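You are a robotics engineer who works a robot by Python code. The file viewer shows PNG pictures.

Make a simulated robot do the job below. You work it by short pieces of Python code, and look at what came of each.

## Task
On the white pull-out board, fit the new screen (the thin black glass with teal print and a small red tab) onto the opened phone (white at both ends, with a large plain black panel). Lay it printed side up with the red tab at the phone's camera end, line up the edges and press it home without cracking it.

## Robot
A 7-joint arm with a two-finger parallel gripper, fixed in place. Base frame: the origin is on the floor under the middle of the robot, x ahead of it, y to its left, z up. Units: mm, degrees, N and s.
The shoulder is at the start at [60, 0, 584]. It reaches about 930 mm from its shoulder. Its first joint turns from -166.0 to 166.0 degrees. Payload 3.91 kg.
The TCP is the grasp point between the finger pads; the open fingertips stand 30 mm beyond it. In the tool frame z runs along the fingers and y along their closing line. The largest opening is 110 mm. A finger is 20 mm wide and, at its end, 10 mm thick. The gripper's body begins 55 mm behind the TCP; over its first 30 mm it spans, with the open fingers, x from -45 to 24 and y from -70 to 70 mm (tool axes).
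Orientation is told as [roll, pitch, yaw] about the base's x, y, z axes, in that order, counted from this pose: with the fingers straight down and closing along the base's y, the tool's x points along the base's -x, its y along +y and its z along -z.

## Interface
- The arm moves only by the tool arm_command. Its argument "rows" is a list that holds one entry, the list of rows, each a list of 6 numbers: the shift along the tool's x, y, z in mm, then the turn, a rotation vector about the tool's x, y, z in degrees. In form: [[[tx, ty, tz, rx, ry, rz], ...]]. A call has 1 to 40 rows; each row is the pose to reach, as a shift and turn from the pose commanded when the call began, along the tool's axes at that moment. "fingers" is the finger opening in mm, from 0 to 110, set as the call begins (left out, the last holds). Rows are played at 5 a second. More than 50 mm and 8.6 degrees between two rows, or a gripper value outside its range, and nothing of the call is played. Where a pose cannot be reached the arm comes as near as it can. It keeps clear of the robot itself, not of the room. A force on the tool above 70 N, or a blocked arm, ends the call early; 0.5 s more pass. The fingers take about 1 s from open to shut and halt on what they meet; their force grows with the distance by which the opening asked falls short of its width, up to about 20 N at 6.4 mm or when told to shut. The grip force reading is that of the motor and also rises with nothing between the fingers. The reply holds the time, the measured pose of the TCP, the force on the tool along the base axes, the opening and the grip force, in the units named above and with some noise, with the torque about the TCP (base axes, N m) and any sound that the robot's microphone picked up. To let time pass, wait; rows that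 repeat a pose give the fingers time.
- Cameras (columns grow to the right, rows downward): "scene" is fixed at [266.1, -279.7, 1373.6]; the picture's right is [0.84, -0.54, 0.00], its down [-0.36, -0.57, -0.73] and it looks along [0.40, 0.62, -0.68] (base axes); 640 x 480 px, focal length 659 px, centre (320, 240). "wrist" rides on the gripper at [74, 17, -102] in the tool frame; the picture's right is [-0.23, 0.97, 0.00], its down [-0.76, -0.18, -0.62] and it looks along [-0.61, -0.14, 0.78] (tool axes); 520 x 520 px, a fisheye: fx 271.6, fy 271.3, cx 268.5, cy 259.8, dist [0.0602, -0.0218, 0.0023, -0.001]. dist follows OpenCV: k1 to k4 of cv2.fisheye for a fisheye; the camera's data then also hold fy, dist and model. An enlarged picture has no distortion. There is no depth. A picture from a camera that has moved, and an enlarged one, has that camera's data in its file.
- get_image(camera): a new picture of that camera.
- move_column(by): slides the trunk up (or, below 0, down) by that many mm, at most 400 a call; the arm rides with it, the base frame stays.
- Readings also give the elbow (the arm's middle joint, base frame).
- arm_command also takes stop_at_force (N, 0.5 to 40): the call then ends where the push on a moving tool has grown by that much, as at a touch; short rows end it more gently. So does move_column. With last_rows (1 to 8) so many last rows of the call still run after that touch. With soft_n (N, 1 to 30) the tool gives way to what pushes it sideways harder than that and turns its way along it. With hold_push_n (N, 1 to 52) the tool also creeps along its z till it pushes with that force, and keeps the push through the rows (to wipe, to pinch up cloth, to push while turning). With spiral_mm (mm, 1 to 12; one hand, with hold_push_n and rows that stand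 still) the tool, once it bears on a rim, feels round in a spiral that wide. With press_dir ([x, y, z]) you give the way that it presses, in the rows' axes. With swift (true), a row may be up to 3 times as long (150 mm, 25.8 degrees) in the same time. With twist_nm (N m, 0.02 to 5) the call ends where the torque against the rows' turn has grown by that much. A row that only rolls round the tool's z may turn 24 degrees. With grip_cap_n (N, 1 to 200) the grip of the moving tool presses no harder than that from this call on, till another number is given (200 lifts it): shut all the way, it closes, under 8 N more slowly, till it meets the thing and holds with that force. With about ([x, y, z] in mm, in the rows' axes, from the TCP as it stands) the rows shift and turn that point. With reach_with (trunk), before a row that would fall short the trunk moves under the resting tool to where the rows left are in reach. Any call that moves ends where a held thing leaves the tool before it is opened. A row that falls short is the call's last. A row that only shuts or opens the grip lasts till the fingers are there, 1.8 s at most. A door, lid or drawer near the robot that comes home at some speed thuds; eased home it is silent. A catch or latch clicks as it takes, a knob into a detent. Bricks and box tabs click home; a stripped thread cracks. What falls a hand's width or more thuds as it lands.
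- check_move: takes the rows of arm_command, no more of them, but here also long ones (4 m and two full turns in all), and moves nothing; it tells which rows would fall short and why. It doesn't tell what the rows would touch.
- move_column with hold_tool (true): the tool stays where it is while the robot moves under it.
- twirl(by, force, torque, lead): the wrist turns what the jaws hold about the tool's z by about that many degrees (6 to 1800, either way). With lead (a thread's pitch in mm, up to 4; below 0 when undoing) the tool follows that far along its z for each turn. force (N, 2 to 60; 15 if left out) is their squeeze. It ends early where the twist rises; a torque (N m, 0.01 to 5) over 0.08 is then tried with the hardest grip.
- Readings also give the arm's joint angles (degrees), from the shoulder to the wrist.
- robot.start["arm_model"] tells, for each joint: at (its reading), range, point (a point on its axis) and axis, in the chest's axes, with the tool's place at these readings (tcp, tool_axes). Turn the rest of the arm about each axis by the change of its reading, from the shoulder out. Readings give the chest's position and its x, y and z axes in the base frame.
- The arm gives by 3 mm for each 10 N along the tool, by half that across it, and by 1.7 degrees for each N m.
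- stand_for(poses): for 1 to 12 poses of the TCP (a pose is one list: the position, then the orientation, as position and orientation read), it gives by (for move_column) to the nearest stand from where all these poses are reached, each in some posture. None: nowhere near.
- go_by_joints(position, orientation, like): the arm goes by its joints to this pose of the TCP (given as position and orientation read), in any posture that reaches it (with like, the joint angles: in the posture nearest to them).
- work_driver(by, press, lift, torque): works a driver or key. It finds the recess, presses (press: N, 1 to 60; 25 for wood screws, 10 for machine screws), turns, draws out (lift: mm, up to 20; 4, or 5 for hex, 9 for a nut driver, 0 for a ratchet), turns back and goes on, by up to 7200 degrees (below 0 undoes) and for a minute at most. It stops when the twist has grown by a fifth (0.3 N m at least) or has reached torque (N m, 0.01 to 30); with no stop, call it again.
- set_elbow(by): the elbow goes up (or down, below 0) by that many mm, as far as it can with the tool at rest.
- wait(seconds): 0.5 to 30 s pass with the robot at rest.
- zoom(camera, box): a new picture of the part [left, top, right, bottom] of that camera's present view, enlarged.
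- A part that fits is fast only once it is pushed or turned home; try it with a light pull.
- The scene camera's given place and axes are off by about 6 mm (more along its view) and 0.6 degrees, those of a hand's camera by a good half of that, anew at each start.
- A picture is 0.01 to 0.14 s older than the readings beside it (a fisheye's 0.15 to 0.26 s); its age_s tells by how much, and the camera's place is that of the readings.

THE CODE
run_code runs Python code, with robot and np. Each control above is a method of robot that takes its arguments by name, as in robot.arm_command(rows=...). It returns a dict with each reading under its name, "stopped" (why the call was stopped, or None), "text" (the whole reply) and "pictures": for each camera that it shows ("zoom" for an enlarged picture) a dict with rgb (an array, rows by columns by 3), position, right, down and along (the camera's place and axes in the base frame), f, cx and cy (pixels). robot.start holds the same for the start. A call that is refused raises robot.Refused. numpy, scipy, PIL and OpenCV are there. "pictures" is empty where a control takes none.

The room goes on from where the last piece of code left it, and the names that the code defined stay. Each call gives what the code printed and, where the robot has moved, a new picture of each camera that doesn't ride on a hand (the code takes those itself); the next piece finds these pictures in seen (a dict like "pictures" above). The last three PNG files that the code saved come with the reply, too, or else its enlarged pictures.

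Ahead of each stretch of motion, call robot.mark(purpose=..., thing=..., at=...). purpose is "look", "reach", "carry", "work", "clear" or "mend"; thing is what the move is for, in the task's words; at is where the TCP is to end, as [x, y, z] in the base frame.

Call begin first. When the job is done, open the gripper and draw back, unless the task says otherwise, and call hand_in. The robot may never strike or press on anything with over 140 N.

Request:
begin()

```text
The code runs in /workdir/runs/start0.
time_s: 0.0
position: [357.3, 199.3, 925.4]
orientation: [0.0, 0.1, 0.0]
contact_force: [0.1, -0.3, 0.3]
moment: [0.0, 0.01, -0.01]
finger_gap: 109.9
grip_force: 0.1
joint angles: [-36.2, 2.7, -2.7, 63.2, 0.3, 114.0, 33.6]
elbow: [107.3, 31.0, 958.2]
trunk travel left (down, up): [-139.0, 51.0]
chest position: [0.8, 1.6, 582.7]
chest axes: [[1.0, -0.0002, -0.0009], [0.0002, 1.0, -0.002], [0.0009, 0.002, 1.0]]
at 0 s; pictures: scene
```

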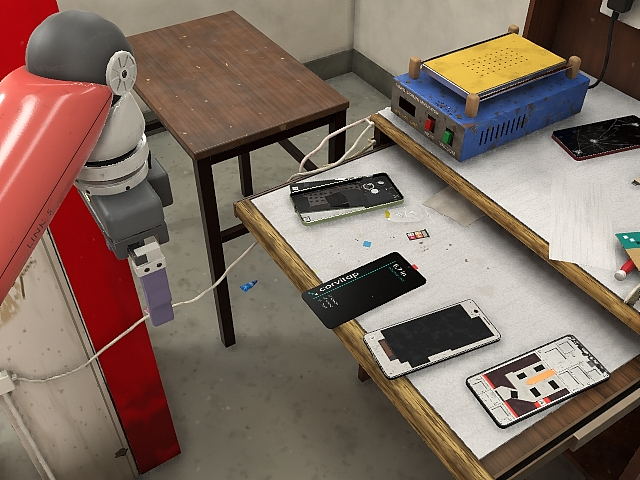

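```python
from PIL import Image
print(robot.start.keys())
print(robot.start['arm_model'])
for k,v in robot.start['pictures'].items():
    print(k,{a:b for a,b in v.items() if a!='rgb'})
z=robot.zoom(camera='scene',box=[290,230,450,350])
print(z['text']); z1=z['pictures']['zoom']; print({a:b for a,b in z1.items() if a!='rgb'}, z1['rgb'].shape)
Image.fromarray(z1['rgb']).save('z1.png')
z=robot.zoom(camera='scene',box=[355,280,515,400])
z2=z['pictures']['zoom']
Image.fromarray(z2['rgb']).save('z2.png')
w=robot.get_image(camera='wrist'); w0=w['pictures']['wrist']; print({a:b for a,b in w0.items() if a!='rgb'})
Image.fromarray(w0['rgb']).save('w0.png')
```

```text
dict_keys(['stopped', 'text', 'time_s', 'position', 'orientation', 'contact_force', 'moment', 'finger_gap', 'grip_force', 'joint angles', 'elbow', 'trunk travel left (down, up)', 'chest position', 'chest axes', 'pictures', 'arm_model'])
{'at': [-36.18, 2.69, -2.7, 63.24, 0.32, 114.03, 33.61], 'range': [[-164.0, 164.0], [-84.0, 118.0], [-147.0, 147.0], [2.0, 147.0], [-164.0, 164.0], [-115.0, 115.0], [-172.0, 172.0]], 'point': [[59.6, -0.8, -167.2], [59.5, -1.1, 0.3], [63.6, 1.7, 112.5], [105.0, 29.5, 372.6], [176.1, 76.6, 452.6], [354.9, 194.9, 548.8], [354.9, 195.3, 478.8]], 'axis': [[0.0009, 0.002, -1.0], [-0.5903, 0.8072, 0.001], [0.037, 0.0258, 0.999], [-0.5516, 0.8341, -0.0011], [0.7607, 0.5036, 0.4095], [-0.5535, 0.8328, 0.004], [-0.0002, 0.0047, -1.0]], 'slides': [False, False, False, False, False, False, False], 'tcp': [354.9, 195.9, 343.8], 'tool_axes': [[-1.0, 0.0, 0.0002], [0.0, 1.0, 0.0047], [-0.0002, 0.0047, -1.0]]}
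scene {'position': array([ 266.1, -279.7, 1373.6]), 'right': array([ 0.8429, -0.5381,  0.    ]), 'down': array([-0.3649, -0.5716, -0.7349]), 'along': array([ 0.3954,  0.6194, -0.6782]), 'f': 659.4, 'cx': 320.0, 'cy': 240.0, 'age_s': 0.043}
wrist {'position': array([ 282.6,  216.6, 1027.5]), 'right': array([ 0.2266,  0.974 , -0.0012]), 'down': array([ 0.7635, -0.1768,  0.6212]), 'along': array([ 0.6048, -0.1416, -0.7837]), 'f': 271.6, 'cx': 268.5, 'cy': 259.8, 'fy': 271.3, 'dist': array([ 0.0602, -0.0218,  0.0023, -0.001 ]), 'model': 'fisheye', 'age_s': 0.184}
4.00 times; it has an f, cx and cy of its own
{'position': array([ 266.1, -279.7, 1373.6]), 'right': array([ 0.8429, -0.5381,  0.    ]), 'down': array([-0.3649, -0.5716, -0.7349]), 'along': array([ 0.3954,  0.6194, -0.6782]), 'f': 2637.6, 'cx': 120.0, 'cy': 40.0, 'age_s': 0.043} (480, 640, 3)
{'position': array([ 282.6,  216.6, 1027.5]), 'right': array([ 0.2266,  0.974 , -0.0012]), 'down': array([ 0.7635, -0.1768,  0.6212]), 'along': array([ 0.6048, -0.1416, -0.7837]), 'f': 271.6, 'cx': 268.5, 'cy': 259.8, 'fy': 271.3, 'dist': array([ 0.0602, -0.0218,  0.0023, -0.001 ]), 'model': 'fisheye', 'age_s': 0.184}
at 0 s; pictures: z1.png, z2.png, w0.png
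```

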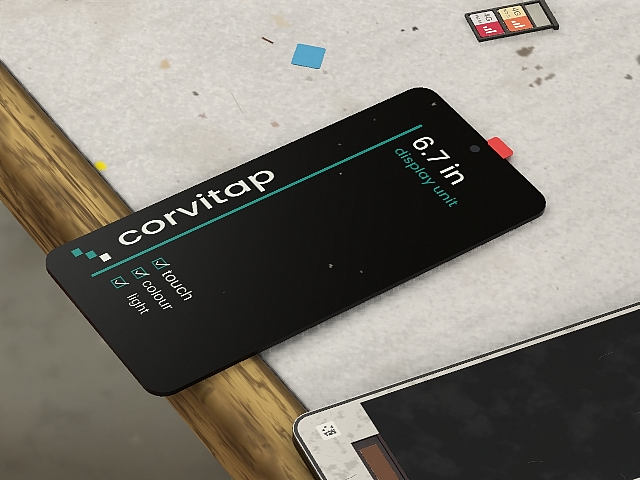

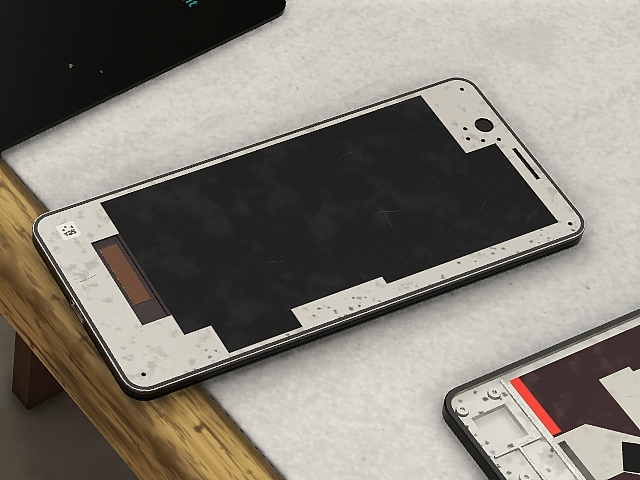

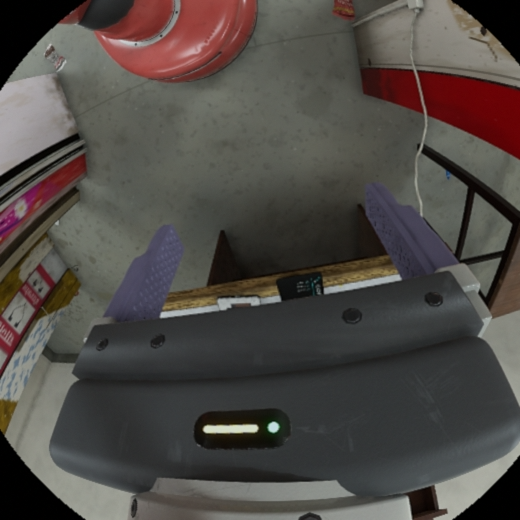

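```python
def meta(p): return {a:b for a,b in p.items() if a!='rgb'}
def Z(cam,box,name=None):
    z=robot.zoom(camera=cam,box=box); p=z['pictures']['zoom']
    if name: Image.fromarray(p['rgb']).save(name)
    return p
wz1=Z('wrist',[210,230,340,360],'wz1.png'); print(meta(wz1), wz1['rgb'].shape)
wz2=Z('wrist',[260,245,345,330],'wz2.png'); print(meta(wz2))
sz3=Z('scene',[290,270,397,350],'sz3.png'); print(meta(sz3))
```

```text
{'position': array([ 282.6,  216.6, 1027.5]), 'right': array([ 0.2266,  0.974 , -0.0012]), 'down': array([ 0.7635, -0.1768,  0.6212]), 'along': array([ 0.6048, -0.1416, -0.7837]), 'f': 1027.5, 'cx': 232.9, 'cy': 116.1, 'age_s': 0.184} (520, 520, 3)
{'position': array([ 282.6,  216.6, 1027.5]), 'right': array([ 0.2266,  0.974 , -0.0012]), 'down': array([ 0.7635, -0.1768,  0.6212]), 'along': array([ 0.6048, -0.1416, -0.7837]), 'f': 1595.9, 'cx': 51.1, 'cy': 89.0, 'age_s': 0.184}
{'position': array([ 266.1, -279.7, 1373.6]), 'right': array([ 0.8429, -0.5381,  0.    ]), 'down': array([-0.3649, -0.5716, -0.7349]), 'along': array([ 0.3954,  0.6194, -0.6782]), 'f': 3944.0, 'cx': 179.4, 'cy': -178.7, 'age_s': 0.043}
at 0 s; pictures: wz1.png, wz2.png, sz3.png
```

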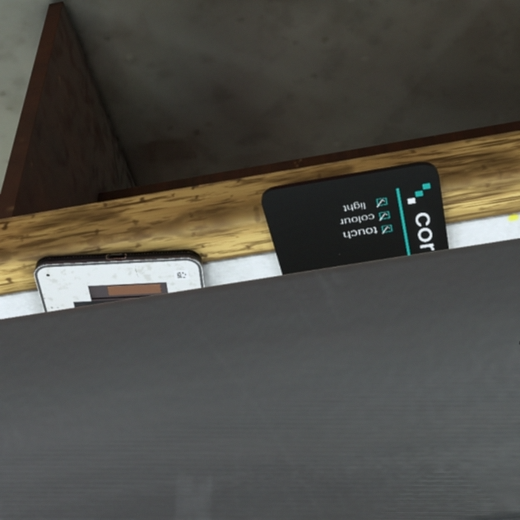

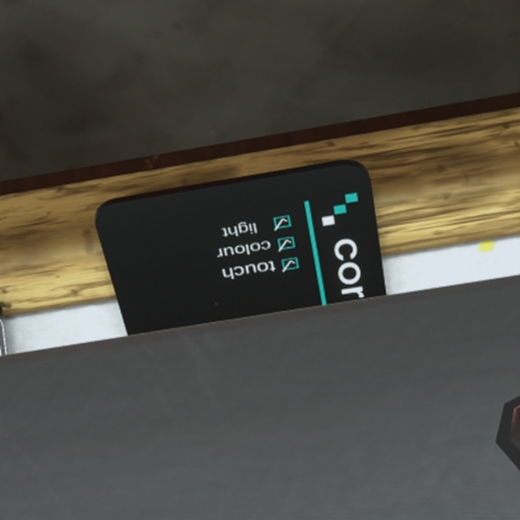

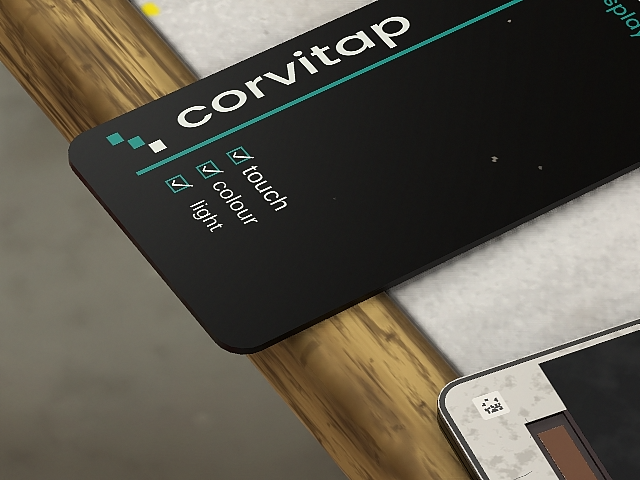

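```python
np.set_printoptions(precision=2,suppress=True)
def ray(p,u,v):
    if p.get('model')=='fisheye':
        import cv2
        K=np.array([[p['f'],0,p['cx']],[0,p['fy'],p['cy']],[0,0,1.]])
        q=cv2.fisheye.undistortPoints(np.array([[[u,v]]],float),K,np.array(p['dist'],float))[0,0]
        d=p['right']*q[0]+p['down']*q[1]+p['along']
    else:
        d=p['right']*(u-p['cx'])/p['f']+p['down']*(v-p['cy'])/p['f']+p['along']
    return np.array(p['position'],float), d/np.linalg.norm(d)
def tri(rs):
    A=np.zeros((3,3));b=np.zeros(3)
    for o,d in rs:
        M=np.eye(3)-np.outer(d,d);A+=M;b+=M@o
    x=np.linalg.solve(A,b)
    return x,[np.linalg.norm(np.cross(x-o,d)) for o,d in rs]
def onz(p,u,v,z):
    o,d=ray(p,u,v); return o+d*(z-o[2])/d[2]
def proj(p,X):
    d=np.array(X,float)-p['position']; c=np.array([d@p['right'],d@p['down'],d@p['along']])
    if p.get('model')=='fisheye':
        r=np.hypot(c[0],c[1]); th=np.arctan2(r,c[2]); k=p['dist']
        td=th*(1+k[0]*th**2+k[1]*th**4+k[2]*th**6+k[3]*th**8)
        return np.array([p['cx']+p['f']*td*c[0]/r,p['cy']+p['fy']*td*c[1]/r])
    return np.array([p['cx']+p['f']*c[0]/c[2],p['cy']+p['f']*c[1]/c[2]])
for a,b in [((157,146),(328.5,220.5)),((114,139),(351.5,198)),((239,156),(290,264.5)),((178,184),(282,222)),((151,9),(486,246))]:
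    print(tri([ray(sz3,*a),ray(wz2,*b)]))
print(tri([ray(sz3,491,405),ray(wz1,182,275)]))
for zz in [740,750,760]:
    print(zz,[onz(z1,*q,zz) for q in [(42,254),(424,82),(551,209),(153,399)]])
```

```text
(array([580.07, 223.47, 723.7 ]), [np.float64(3.381437400990136), np.float64(3.3814374009901482)])
(array([573.  , 230.17, 724.1 ]), [np.float64(3.3016344453011346), np.float64(3.3016344453011075)])
(array([594.06, 211.45, 723.35]), [np.float64(3.3085042299559584), np.float64(3.3085042299560072)])
(array([577.93, 211.52, 723.62]), [np.float64(3.370822438179038), np.float64(3.370822438179003)])
(array([604.22, 264.04, 718.63]), [np.float64(3.680612797743782), np.float64(3.6806127977434575)])
(array([598.01, 122.3 , 726.97]), [np.float64(3.28957198938423), np.float64(3.2895719893844104)])
740 [array([558.82, 226.04, 740.  ]), array([713.12, 223.83, 740.  ]), array([711.41, 152.59, 740.  ]), array([556.17, 155.77, 740.  ])]
750 [array([554.2 , 218.06, 750.  ]), array([706.06, 215.89, 750.  ]), array([704.39, 145.77, 750.  ]), array([551.59, 148.89, 750.  ])]
760 [array([549.58, 210.08, 760.  ]), array([699.01, 207.94, 760.  ]), array([697.36, 138.94, 760.  ]), array([547.01, 142.02, 760.  ])]
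at 0 s; pictures: none, as the robot has not moved
```

```python
f1=Z('scene',[110,245,217,335],'f1.png')
f2=Z('wrist',[90,210,210,330],'f2.png')
f3=Z('wrist',[350,170,470,290],'f3.png')
```

```text
at 0 s; pictures: f1.png, f2.png, f3.png
```

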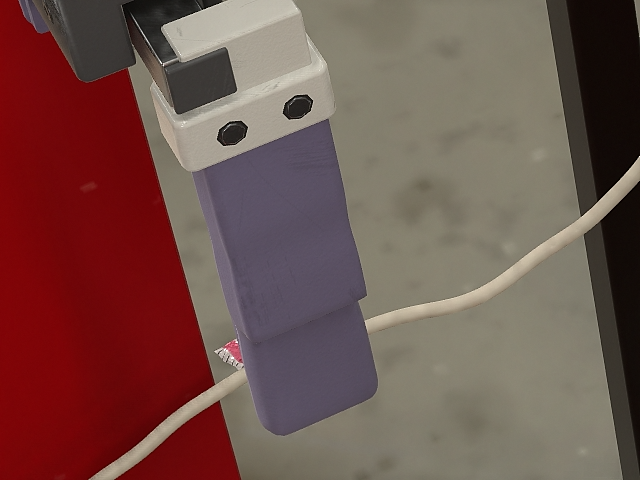

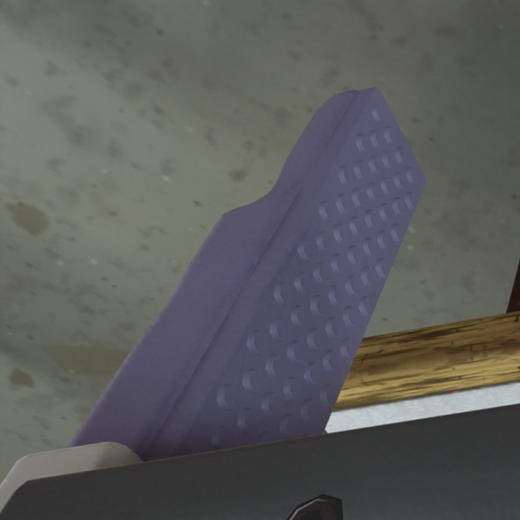

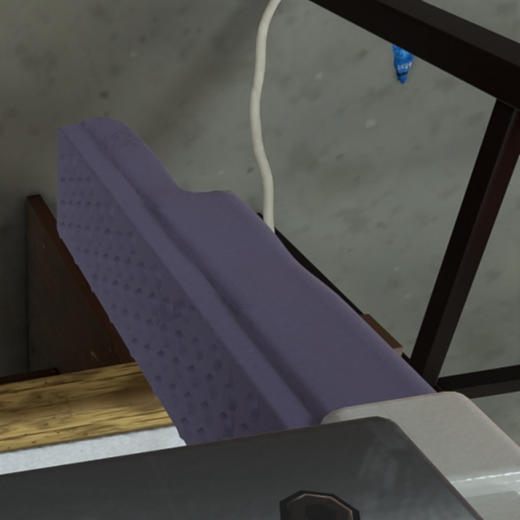

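```python
p1=Z('scene',[355,315,435,385],'p1.png')
p2=Z('scene',[440,290,520,350],'p2.png')
s2=Z('scene',[365,240,445,300],'s2.png')
print(meta(p1),p1['rgb'].shape)
```

```text
{'position': array([ 266.1, -279.7, 1373.6]), 'right': array([ 0.84, -0.54,  0.  ]), 'down': array([-0.36, -0.57, -0.73]), 'along': array([ 0.4 ,  0.62, -0.68]), 'f': 4521.6, 'cx': -194.3, 'cy': -514.3, 'age_s': 0.043} (480, 640, 3)
at 0 s; pictures: p1.png, p2.png, s2.png
```

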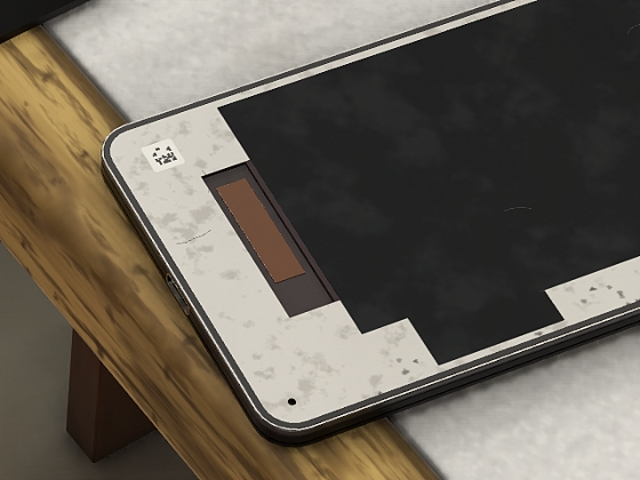

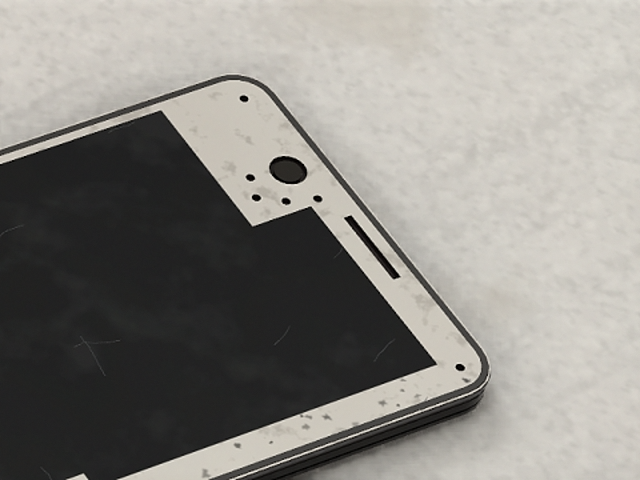

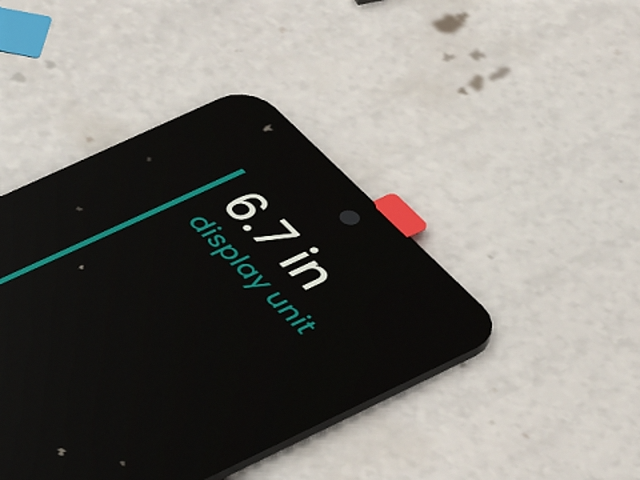

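```python
import cv2
def projN(p,X):
    d=X-p['position']; c=np.stack([d@p['right'],d@p['down'],d@p['along']],-1)
    if p.get('model')=='fisheye':
        r=np.hypot(c[...,0],c[...,1])+1e-12; th=np.arctan2(r,c[...,2]); k=p['dist']
        td=th*(1+k[0]*th**2+k[1]*th**4+k[2]*th**6+k[3]*th**8)
        return np.stack([p['cx']+p['f']*td*c[...,0]/r,p['cy']+p['fy']*td*c[...,1]/r],-1)
    return np.stack([p['cx']+p['f']*c[...,0]/c[...,2],p['cy']+p['f']*c[...,1]/c[...,2]],-1)
def topdown(p,z,x0,x1,y0,y1,s=4,grid=10):
    # image: columns = +x, rows = -y
    xs=np.arange(x0,x1,1/s); ys=np.arange(y1,y0,-1/s)
    X,Y=np.meshgrid(xs,ys); P=np.stack([X,Y,np.full_like(X,z)],-1)
    uv=projN(p,P).astype(np.float32)
    im=cv2.remap(p['rgb'],uv[...,0],uv[...,1],cv2.INTER_LINEAR)
    if grid:
        for x in range(int(np.ceil(x0/grid)*grid),int(x1),grid):
            c=int(round((x-x0)*s)); cv2.line(im,(c,0),(c,8),(255,0,0),1)
            if x%(2*grid)==0: cv2.putText(im,str(x),(c-12,20),0,0.4,(255,0,0),1)
        for y in range(int(np.ceil(y0/grid)*grid),int(y1),grid):
            r=int(round((y1-y)*s)); cv2.line(im,(0,r),(8,r),(255,0,0),1)
            if y%(2*grid)==0: cv2.putText(im,str(y),(10,r+4),0,0.4,(255,0,0),1)
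    return im
sA=Z('scene',[280,215,520,395])
Image.fromarray(topdown(sA,721,540,790,20,280,4)).save('td.png')
```

```text
at 0 s; pictures: td.png
```

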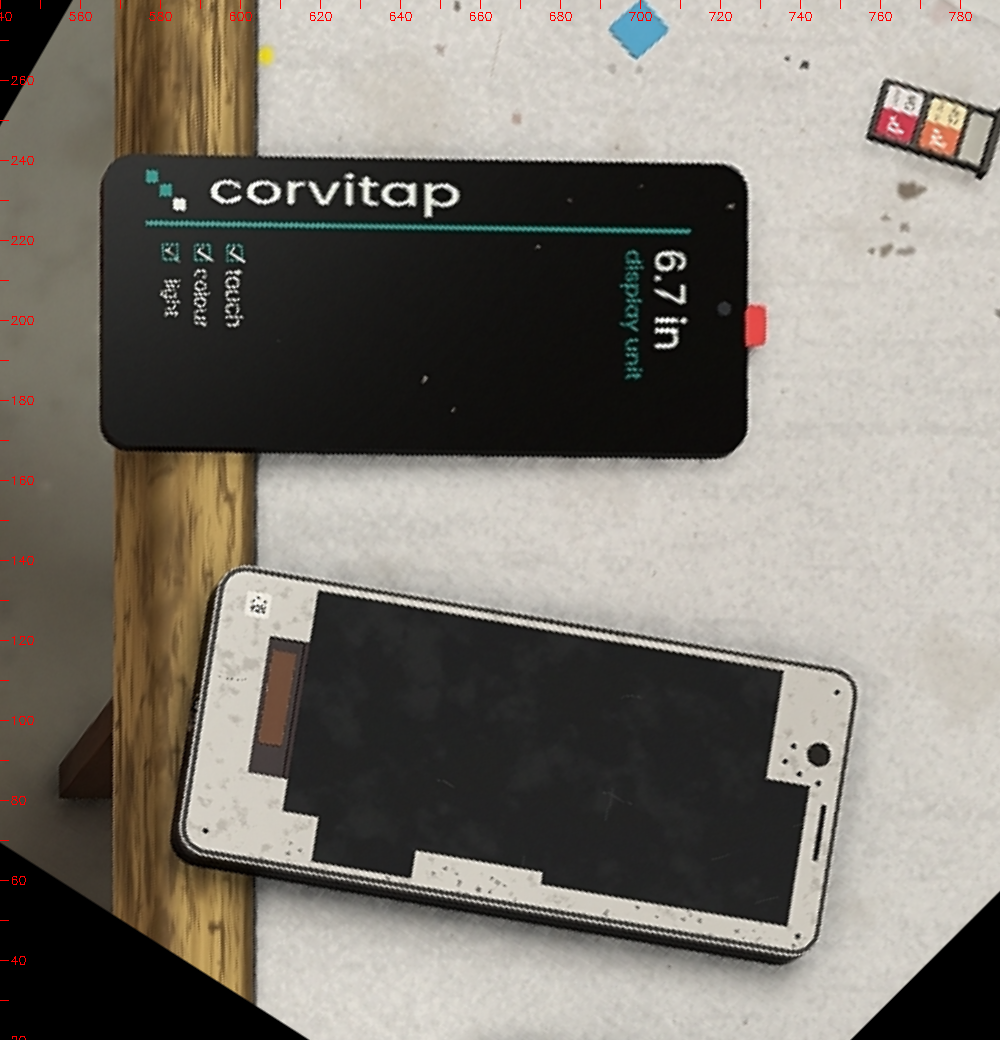

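```python
from scipy.spatial.transform import Rotation as Rot
R0=np.diag([-1.,1,-1])
def Rof(rpy): return Rot.from_euler('xyz',rpy,degrees=True).as_matrix()@R0
def rpyof(R): return Rot.from_matrix(R@R0).as_euler('xyz',degrees=True)
cmd={'p':np.array(robot.start['position'],float),'R':Rof(robot.start['orientation'])}
def row(p,R):
    return list(map(float,np.r_[cmd['R'].T@(np.array(p,float)-cmd['p']),Rot.from_matrix(cmd['R'].T@R).as_rotvec(degrees=True)]))
def show(r):
    print({k:r[k] for k in ['stopped','time_s','position','orientation','contact_force','moment','finger_gap','grip_force'] if k in r})
print(robot.check_move(rows=[[row([645,202,810],Rof([0,0,-1])),row([645,202,750],Rof([0,0,-1])),row([665,85,775],Rof([0,0,-10])),row([725,75,757],Rof([0,0,-10]))]])['text'])
print(robot.stand_for(poses=[[645,202,750,0,0,-1],[725,75,757,0,0,-10]])['text'])
S0=robot.start['pictures']['scene']
for zz in (740,760,780): print(zz,onz(S0,373,116,zz),onz(S0,639,320,zz))
print(onz(S0,236,202,720),onz(S0,482,478,720))
```

```text
would fall short: row 1, 2, 4 (row 1: joint 6 at its end (1 is at the shoulder); short by 67.0 mm and 0.0 degrees; no clear posture reaches the last pose from here; it does with the tool turned by [-5.0, -30.0, 0.0] degrees about the base axes; with reach_with the robot looks for a place from which the rows are in reach)
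by: None
740 [890.04 522.43 740.  ] [892.72 -40.47 740.  ]
760 [870.34 497.11 760.  ] [872.94 -48.02 760.  ]
780 [850.65 471.79 780.  ] [853.16 -55.57 780.  ]
[583.78 461.31 720.  ] [592.24 -85.11 720.  ]
at 0 s; pictures: scene
```

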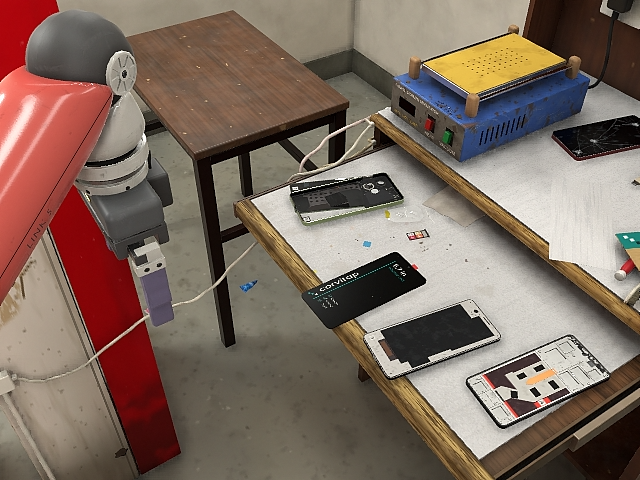

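```python
am=robot.start['arm_model']
q0=np.array(am['at']);PT=np.array(am['point']);AX=np.array(am['axis']);AX/=np.linalg.norm(AX,axis=1)[:,None]
RG=np.array(am['range']);T0=np.array(am['tcp']);TA=np.array(am['tool_axes']).T
CP=np.array(robot.start['chest position']);CA=np.array(robot.start['chest axes']).T
def fk(q,cp=CP,ca=CA,full=False):
    R=np.eye(3);t=np.zeros(3);pts=[]
    for i in range(7):
        pts.append(ca@(R@PT[i]+t)+cp)
        Ri=Rot.from_rotvec(AX[i]*np.radians(q[i]-q0[i])).as_matrix()
        t=R@(PT[i]-Ri@PT[i])+t; R=R@Ri
    p=ca@(R@T0+t)+cp; Rt=ca@R@TA
    return (p,Rt,pts) if full else (p,Rt)
from scipy.optimize import least_squares
def ik(p,R,dz=0,qi=None):
    qi=q0 if qi is None else qi
    def f(q):
        a,b=fk(q,CP+[0,0,dz]); return np.r_[a-p,10*Rot.from_matrix(b.T@R).as_rotvec(degrees=True),0.002*(q-qi)]
    s=least_squares(f,np.clip(qi,RG[:,0]+.01,RG[:,1]-.01),bounds=(RG[:,0],RG[:,1])); return s.x,np.linalg.norm(s.fun[:6])
for dz in (0,50):
    for P in ([645,202,810],[645,202,780],[645,202,750],[665,85,775],[725,75,757],[725,75,770],[500,200,850]):
        q,e=ik(np.array(P,float),Rof([0,0,-1]),dz); print(dz,P,q,round(e,1))
for poses in ([[645,202,750,0,0,-1]],[[645,202,775,0,0,-1]],[[645,202,800,0,0,-1]],[[665,85,775,0,0,-10]],[[725,75,757,0,0,-10]],[[710,75,765,0,0,-10]]):
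    print(poses,robot.stand_for(poses=poses)['text'])
```

```text
0 [645, 202, 810] [-19.05  46.68  -0.06  17.34   0.05 115.    20.01] 30.0
0 [645, 202, 780] [-19.05  49.86  -0.11  14.72   0.1  115.    20.01] 13.3
0 [645, 202, 750] [-19.49  48.81  -2.23  21.17   1.79 110.02  19.62] 0.0
0 [665, 85, 775] [ -7.99  49.65  -0.11  15.21   0.1  115.     8.95] 4.4
0 [725, 75, 757] [-11.02  55.99 -43.46  12.1   39.06 113.6    2.9 ] 42.7
0 [725, 75, 770] [-11.79  55.79 -52.72  12.1   47.44 114.94   2.11] 49.0
0 [500, 200, 850] [-27.54  19.61  -5.07  54.4    1.77 106.05  24.24] 0.0
50 [645, 202, 810] [-19.12  52.16  -0.66  12.75   0.58 115.    19.94] 2.8
50 [645, 202, 780] [-19.92  44.37  -2.8   33.31   2.01 102.33  19.34] 0.0
50 [645, 202, 750] [-20.33  41.72  -3.24  43.34   2.17  94.98  19.09] 0.0
50 [665, 85, 775] [-9.45 41.11 -3.87 40.23  2.58 98.71  7.91] 0.0
50 [725, 75, 757] [-10.03  58.86 -33.92  12.09  30.79 110.28   3.84] 20.4
50 [725, 75, 770] [-10.12  57.99 -34.67  12.08  31.37 111.07   3.76] 25.9
50 [500, 200, 850] [-28.4   16.61  -5.6   67.43   1.61  96.02  24.18] 0.0
[[645, 202, 750, 0, 0, -1]] by: None
[[645, 202, 775, 0, 0, -1]] by: None
[[645, 202, 800, 0, 0, -1]] by: None
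[[665, 85, 775, 0, 0, -10]] by: None
[[725, 75, 757, 0, 0, -10]] by: None
[[710, 75, 765, 0, 0, -10]] by: None
at 0 s; pictures: scene
```

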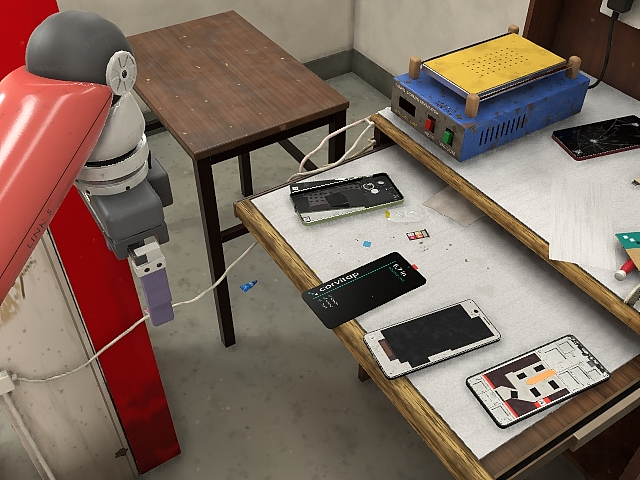

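```python
for P in ([500,200,850,0,0,0],[560,200,760,0,0,0],[600,200,750,0,0,0],[620,200,750,0,0,0],[630,200,750,0,0,0],[645,202,750,0,-5,0],[645,202,750,0,-10,0],[645,202,780,0,-10,0],[645,202,780,0,-15,0],[665,85,757,0,0,-10],[650,85,757,0,0,-10],[725,75,757,0,-20,-10],[725,75,757,0,-25,-10]):
    print(P,robot.stand_for(poses=[P])['text'],'|',robot.check_move(rows=[[row(P[:3],Rof(P[3:]))]])['text'])
for P in ([645,202,750,0,0,-1],[645,202,770,0,0,-1],[645,202,790,0,0,-1],[665,85,775,0,0,-10]):
    print(P,robot.check_move(rows=[[row(P[:3],Rof(P[3:]))]])['text'])
```

```text
[500, 200, 850, 0, 0, 0] by: 0.0 | every row is in reach
[560, 200, 760, 0, 0, 0] by: 0.0 | every row is in reach
[600, 200, 750, 0, 0, 0] by: 0.0 | every row is in reach
[620, 200, 750, 0, 0, 0] by: None | every row is in reach
[630, 200, 750, 0, 0, 0] by: None | every row is in reach
[645, 202, 750, 0, -5, 0] by: None | every row is in reach
[645, 202, 750, 0, -10, 0] by: None | every row is in reach
[645, 202, 780, 0, -10, 0] by: None | every row is in reach
[645, 202, 780, 0, -15, 0] by: None | every row is in reach
[665, 85, 757, 0, 0, -10] by: None | every row is in reach
[650, 85, 757, 0, 0, -10] by: None | every row is in reach
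[725, 75, 757, 0, -20, -10] by: None | every row is in reach
[725, 75, 757, 0, -25, -10] by: None | every row is in reach
[645, 202, 750, 0, 0, -1] every row is in reach
[645, 202, 770, 0, 0, -1] would fall short: row 1 (row 1: joint 6 at its end (1 is at the shoulder); short by 13.0 mm and 0.0 degrees; the last pose is in reach with the trunk moved by 50.0 mm; with reach_with the robot looks for a place from which the rows are in reach)
[645, 202, 790, 0, 0, -1] would fall short: row 1 (row 1: joint 6 at its end (1 is at the shoulder); short by 40.0 mm and 0.0 degrees; the last pose is in reach with the trunk moved by 50.0 mm; with reach_with the robot looks for a place from which the rows are in reach)
[665, 85, 775, 0, 0, -10] every row is in reach
at 0 s; pictures: scene
```

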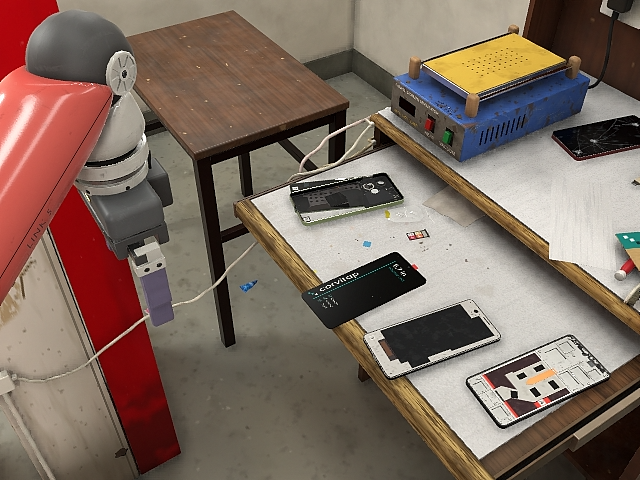

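```python
def smooth(n):
    t=np.arange(1,n+1)/n; return t*t*(3-2*t)
def rows_to(p,R,n,prof=smooth):
    rv=Rot.from_matrix(cmd['R'].T@R).as_rotvec()
    return [row(cmd['p']+s*(np.array(p,float)-cmd['p']),cmd['R']@Rot.from_rotvec(s*rv).as_matrix()) for s in prof(n)]
log=[]
def go(p,rpy,n,prof=smooth,**kw):
    R=Rof(rpy); rows=rows_to(p,R,n,prof)
    c=robot.check_move(rows=[rows])['text']
    if 'every row' not in c: raise RuntimeError(c)
    r=robot.arm_command(rows=[rows],**kw); log.append(r)
    if r['stopped'] is None: cmd['p']=np.array(p,float);cmd['R']=R
    else: cmd['p']=np.array(r['position'],float);cmd['R']=Rof(r['orientation'])
    print(r['text']); return r
robot.mark(purpose='reach',thing='the new screen',at=[645,202,751])
r=robot.move_column(by=50,hold_tool=True); print(r['text'])
r=go([605,201,825],[0,0,-1],12,fingers=94)
wA=robot.get_image(camera='wrist')['pictures']['wrist']; print(meta(wA))
Image.fromarray(wA['rgb']).save('wA.png')
```

```text
time_s: 1.4
position: [357.4, 199.5, 925.6]
orientation: [0.0, 0.2, 0.0]
contact_force: [1.2, 0.5, 0.4]
moment: [-0.03, 0.01, -0.01]
finger_gap: 109.9
grip_force: 0.1
joint angles: [-33.8, -1.0, -0.1, 76.4, 0.1, 104.7, 33.8]
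elbow: [82.9, 19.8, 1007.1]
trunk travel left (down, up): [-189.0, 1.0]
chest position: [-0.1, 1.1, 632.2]
chest axes: [[1.0, 0.0, -0.0008], [0.0, 1.0, -0.0019], [0.0008, 0.0019, 1.0]]
time_s: 4.9
position: [603.3, 200.4, 825.6]
orientation: [-0.1, 0.0, -0.9]
contact_force: [-0.6, -0.1, 0.6]
moment: [-0.02, 0.04, 0.02]
finger_gap: 93.7
grip_force: 0.1
joint angles: [-23.4, 35.7, -7.8, 40.8, 4.6, 103.5, 19.2]
elbow: [290.8, 90.9, 916.4]
joints allow a turn about the tool's z of: [160.0, -200.0]
trunk travel left (down, up): [-189.0, 1.0]
chest position: [2.1, 0.9, 632.8]
chest axes: [[1.0, 0.0, -0.0028], [0.0, 1.0, -0.0023], [0.0028, 0.0023, 1.0]]
{'position': array([530.6, 219.6, 928.6]), 'right': array([ 0.24,  0.97, -0.  ]), 'down': array([ 0.76, -0.19,  0.62]), 'along': array([ 0.6 , -0.15, -0.78]), 'f': 271.6, 'cx': 268.5, 'cy': 259.8, 'fy': 271.3, 'dist': array([ 0.06, -0.02,  0.  , -0.  ]), 'model': 'fisheye', 'age_s': 0.187}
at 5 s; pictures: scene, wA.png
```

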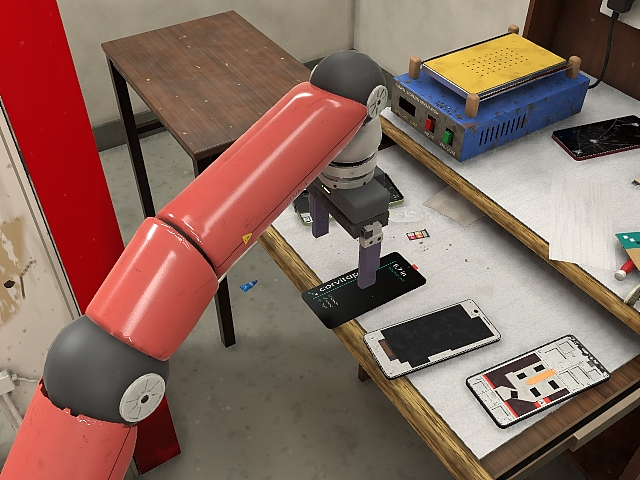

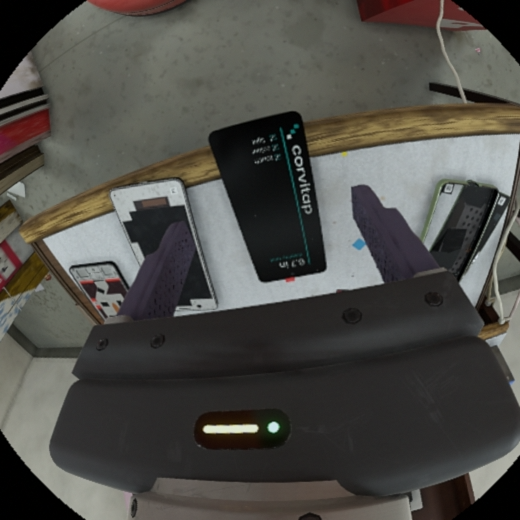

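```python
rA=r
wA1=Z('wrist',[195,95,325,225],'wA1.png')
wA2=Z('wrist',[225,185,355,315],'wA2.png')
wA3=Z('wrist',[95,150,205,260],'wA3.png')
wA4=Z('wrist',[150,240,240,330])
wA5=Z('wrist',[170,100,370,300])
for p in (wA1,wA2,wA3,wA4,wA5): print(p['position'],np.round(p['right'],4).tolist(),np.round(p['along'],4).tolist(),p['f'],p['cx'],p['cy'])
```

```text
[530.6 219.6 928.6] [0.2435, 0.9699, -0.0036] [0.6038, -0.1545, -0.782] 917.7 293.9 638.1
[530.6 219.6 928.6] [0.2435, 0.9699, -0.0036] [0.6038, -0.1545, -0.782] 1036.0 171.7 300.5
[530.6 219.6 928.6] [0.2435, 0.9699, -0.0036] [0.6038, -0.1545, -0.782] 983.5 753.4 498.0
[530.6 219.6 928.6] [0.2435, 0.9699, -0.0036] [0.6038, -0.1545, -0.782] 1424.2 669.8 115.9
[530.6 219.6 928.6] [0.2435, 0.9699, -0.0036] [0.6038, -0.1545, -0.782] 607.9 255.4 420.8
at 5 s; pictures: wA1.png, wA2.png, wA3.png
```

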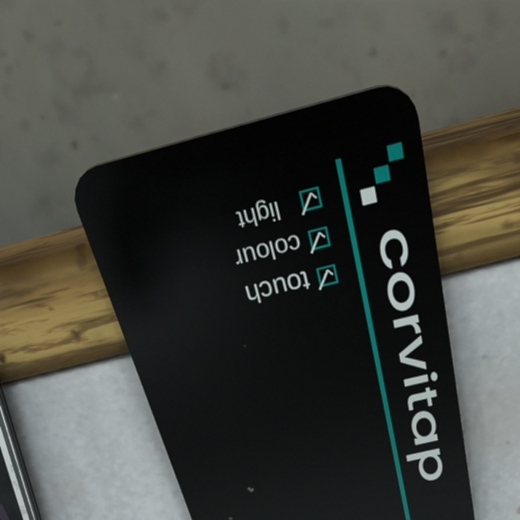

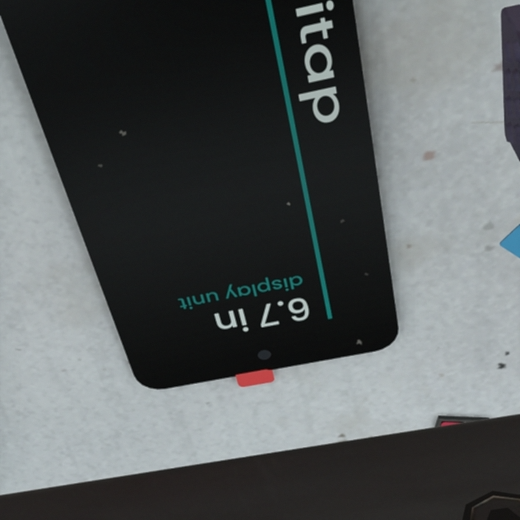

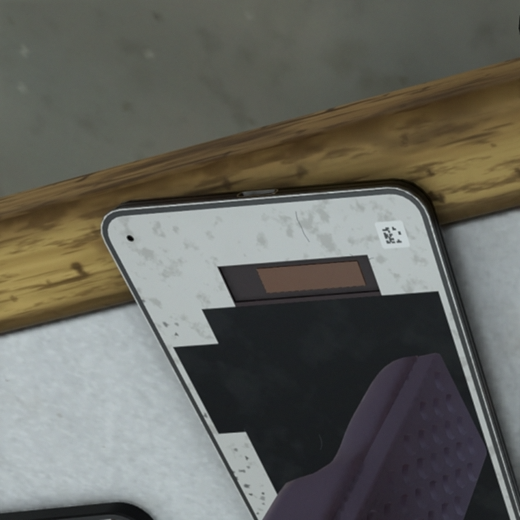

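```python
for a,b,c in [((157,146),(328.5,220.5),(368.5,196)),((114,139),(351.5,198),(395.5,151.5)),((239,156),(290,264.5),(327,276)),((178,184),(282,222),(310.5,199.5))]:
    print(tri([ray(wA1,*c),ray(wz2,*b)]),tri([ray(wA1,*c),ray(sz3,*a)]))
print(tri([ray(wA3,391,235),ray(wz1,182,275)]),tri([ray(wA3,391,235),ray(sz3,491,405)]))
print(tri([ray(wA3,130,238),ray(wz1,48,275.5)]),tri([ray(wA3,130,238),ray(p1,292,401.5)]))
print(tri([ray(wA2,264,355),ray(s2,349.5,217.5)]))
Image.fromarray(topdown(wA5,723,540,790,100,280,4)).save('td.png')
```

```text
(array([580.62, 222.32, 718.68]), [np.float64(0.18753584494641495), np.float64(0.18753584494644995)]) (array([579.16, 222.  , 729.72]), [np.float64(1.1919117516503999), np.float64(1.1919117516504791)])
(array([573.57, 229.22, 719.12]), [np.float64(0.28854637571229974), np.float64(0.2885463757124012)]) (array([572.3 , 228.66, 730.07]), [np.float64(1.0110407892070268), np.float64(1.0110407892071518)])
(array([594.57, 210.19, 718.59]), [np.float64(0.1666574586416956), np.float64(0.16665745864165196)]) (array([593.  , 210.43, 728.64]), [np.float64(1.472972253765756), np.float64(1.4729722537659806)])
(array([578.3 , 210.28, 718.76]), [np.float64(0.18295128237740718), np.float64(0.18295128237740874)]) (array([577.22, 210.52, 729.06]), [np.float64(1.2958824614232298), np.float64(1.2958824614230815)])
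(array([597.89, 120.02, 723.19]), [np.float64(0.4561890602857188), np.float64(0.4561890602857695)]) (array([597.52, 122.47, 730.48]), [np.float64(1.7964816921378686), np.float64(1.7964816921376334)])
(array([584.35,  64.16, 724.01]), [np.float64(0.34792865698527453), np.float64(0.3479286569853258)]) (array([584.89,  67.26, 729.74]), [np.float64(1.8838096061116671), np.float64(1.8838096061116316)])
(array([715.68, 198.57, 723.99]), [np.float64(2.6005033425675674), np.float64(2.6005033425675124)])
at 5 s; pictures: td.png
```

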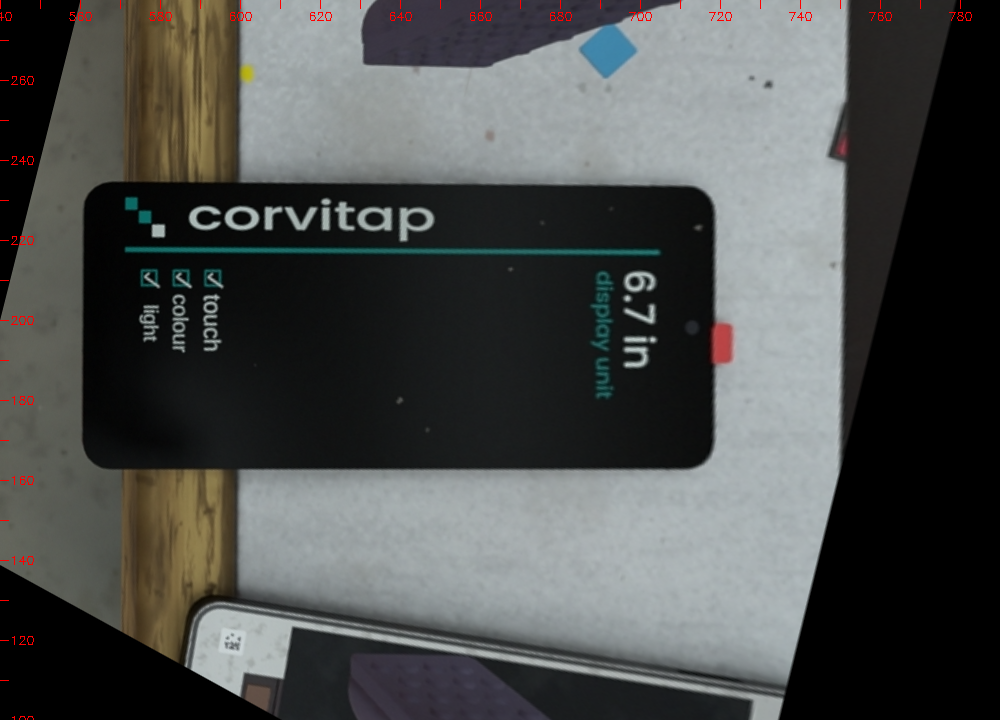

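```python
robot.mark(purpose='reach',thing='the new screen',at=[641,198.5,749])
r=go([642,199,772],[0,0,-0.4],7); rB=r
wB=robot.get_image(camera='wrist')['pictures']['wrist']; print(meta(wB))
Image.fromarray(wB['rgb']).save('wB.png')
```

```text
time_s: 6.7
position: [641.0, 197.4, 773.4]
orientation: [0.2, -0.1, -0.6]
contact_force: [0.2, 0.4, 0.2]
moment: [-0.02, 0.0, 0.01]
finger_gap: 93.7
grip_force: 0.1
joint angles: [-21.4, 40.8, -7.3, 41.0, 5.1, 98.0, 17.0]
elbow: [313.4, 94.9, 890.4]
joints allow a turn about the tool's z of: [160.0, -200.0]
trunk travel left (down, up): [-189.0, 1.0]
chest position: [2.3, 0.9, 632.8]
chest axes: [[1.0, 0.0, -0.0031], [0.0, 1.0, -0.0023], [0.0031, 0.0023, 1.0]]
{'position': array([567.3, 214.1, 874.9]), 'right': array([0.23, 0.97, 0.  ]), 'down': array([ 0.76, -0.19,  0.62]), 'along': array([ 0.61, -0.14, -0.78]), 'f': 271.6, 'cx': 268.5, 'cy': 259.8, 'fy': 271.3, 'dist': array([ 0.06, -0.02,  0.  , -0.  ]), 'model': 'fisheye', 'age_s': 0.168}
at 7 s; pictures: scene, wB.png
```

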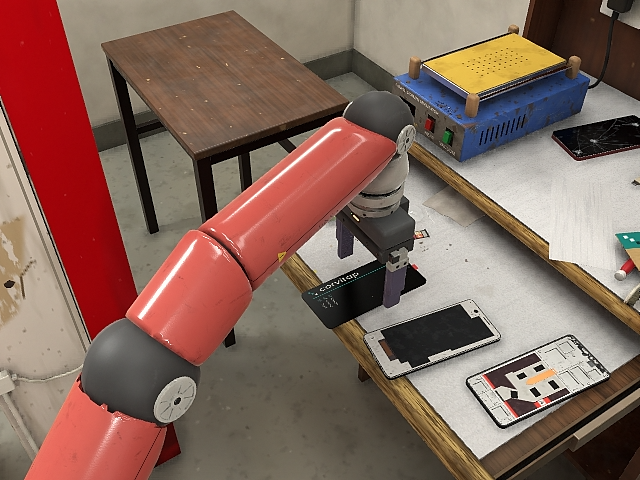

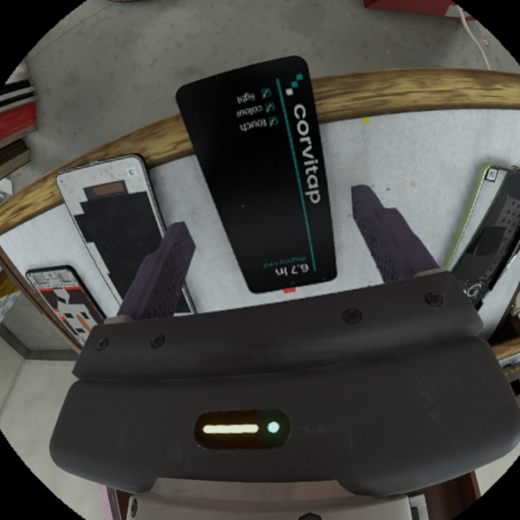

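```python
g=robot.get_image(camera='wrist'); print(g.keys()); print(g['text'])
L=[robot.get_image(camera='wrist')['pictures']['wrist'] for i in range(6)]
for p in L: print(p['position'],np.round(p['right'],4).tolist(),np.round(p['along'],4).tolist())
wB1=Z('wrist',[165,40,325,200],'wB1.png')
wB2=Z('wrist',[225,185,355,315])
wB3=Z('wrist',[45,130,175,260],'wB3.png')
wB5=Z('wrist',[130,40,400,310])
sB=Z('scene',[325,235,432,315],'sB.png')
```

```text
dict_keys(['stopped', 'text', 'taken', 'pictures'])
taken
[567.3 214.1 874.9] [0.2349, 0.972, 0.0042] [0.6072, -0.1434, -0.7815]
[567.3 214.1 874.9] [0.2349, 0.972, 0.0042] [0.6072, -0.1434, -0.7815]
[567.3 214.1 874.9] [0.2349, 0.972, 0.0042] [0.6072, -0.1434, -0.7815]
[567.3 214.1 874.9] [0.2349, 0.972, 0.0042] [0.6072, -0.1434, -0.7815]
[567.3 214.1 874.9] [0.2349, 0.972, 0.0042] [0.6072, -0.1434, -0.7815]
[567.3 214.1 874.9] [0.2349, 0.972, 0.0042] [0.6072, -0.1434, -0.7815]
at 7 s; pictures: wB1.png, wB3.png, sB.png
```

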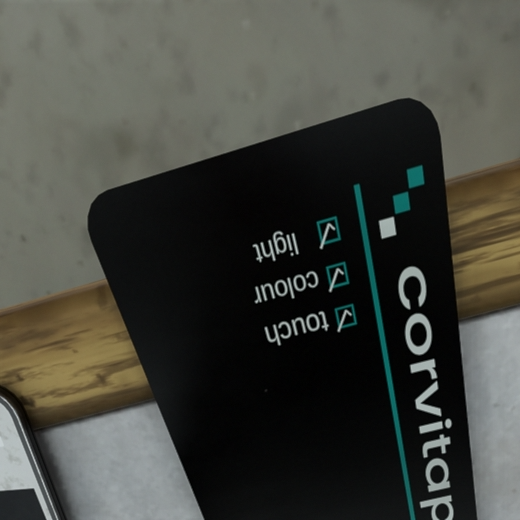

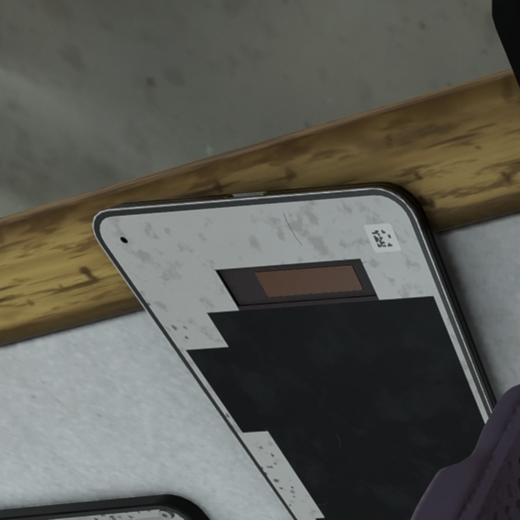

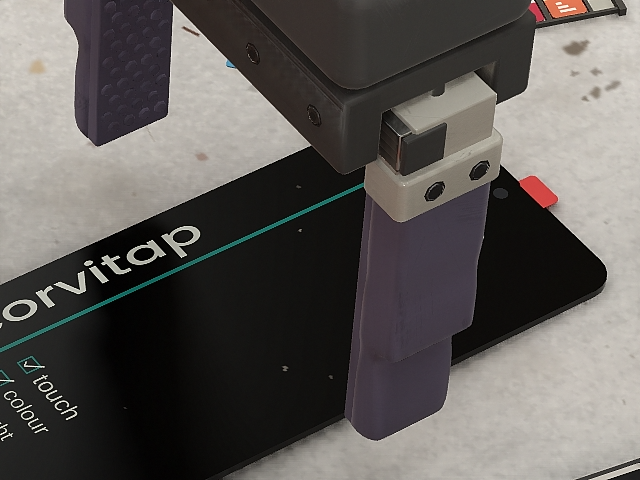

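```python
fL=Z('wrist',[135,200,222,287],'fL.png'); fR=Z('wrist',[325,165,412,252],'fR.png')
def totool(p,r):
    R=Rof(r['orientation']); t=np.array(r['position'])
    q=dict(p); q['position']=R.T@(p['position']-t)
    for k in ('right','down','along'): q[k]=R.T@p[k]
    return q
for p,rr in ((f2,robot.start),(wA,rA),(wB,rB)):
    q=totool(p,rr); print(q['position'],np.round(q['right'],4).tolist(),np.round(q['down'],4).tolist(),np.round(q['along'],4).tolist())
a=totool(f2,robot.start);b=totool(f3,robot.start)
print(onz(a,377,88,30),onz(a,426,183,30),onz(b,59,128,30),onz(b,57,232,30))
for a,b,c,d in [((157,146),(328.5,220.5),(368.5,196),(387.5,228)),((114,139),(351.5,198),(395.5,151.5),(415.5,177))]:
    print(tri([ray(wA1,*c),ray(wB1,*d)]),tri([ray(wz2,*b),ray(wB1,*d)]))
print(tri([ray(wA3,130,238),ray(wB3,123.5,240)]))
Image.fromarray(topdown(wB5,720,540,790,100,280,4)).save('td.png')
```

```text
[  74.88   17.3  -101.97] [-0.2266, 0.974, 0.0008] [-0.7624, -0.1768, -0.6225] [-0.6062, -0.1416, 0.7826]
[  72.99   17.88 -103.03] [-0.2282, 0.9736, 0.0019] [-0.7619, -0.1773, -0.623] [-0.6062, -0.1436, 0.7823]
[  73.69   16.28 -101.57] [-0.2247, 0.9744, -0.0004] [-0.762, -0.1761, -0.6232] [-0.6073, -0.1398, 0.7821]
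[ 11.19 -55.27  30.  ] [ -8.22 -55.54  30.  ] [10.92 55.41 30.  ] [-8.31 55.12 30.  ]
(array([579.68, 222.72, 722.94]), [np.float64(0.27745998589912513), np.float64(0.2774599858991355)]) (array([580.03, 222.66, 719.35]), [np.float64(0.5360237918829246), np.float64(0.5360237918829402)])
(array([572.97, 229.58, 722.47]), [np.float64(0.23293265054730522), np.float64(0.2329326505473389)]) (array([573.1 , 229.5 , 719.71]), [np.float64(0.5854750755284546), np.float64(0.5854750755284847)])
(array([584.67,  62.65, 722.15]), [np.float64(0.3750161919116533), np.float64(0.37501619191164803)])
at 7 s; pictures: fL.png, fR.png, td.png
```

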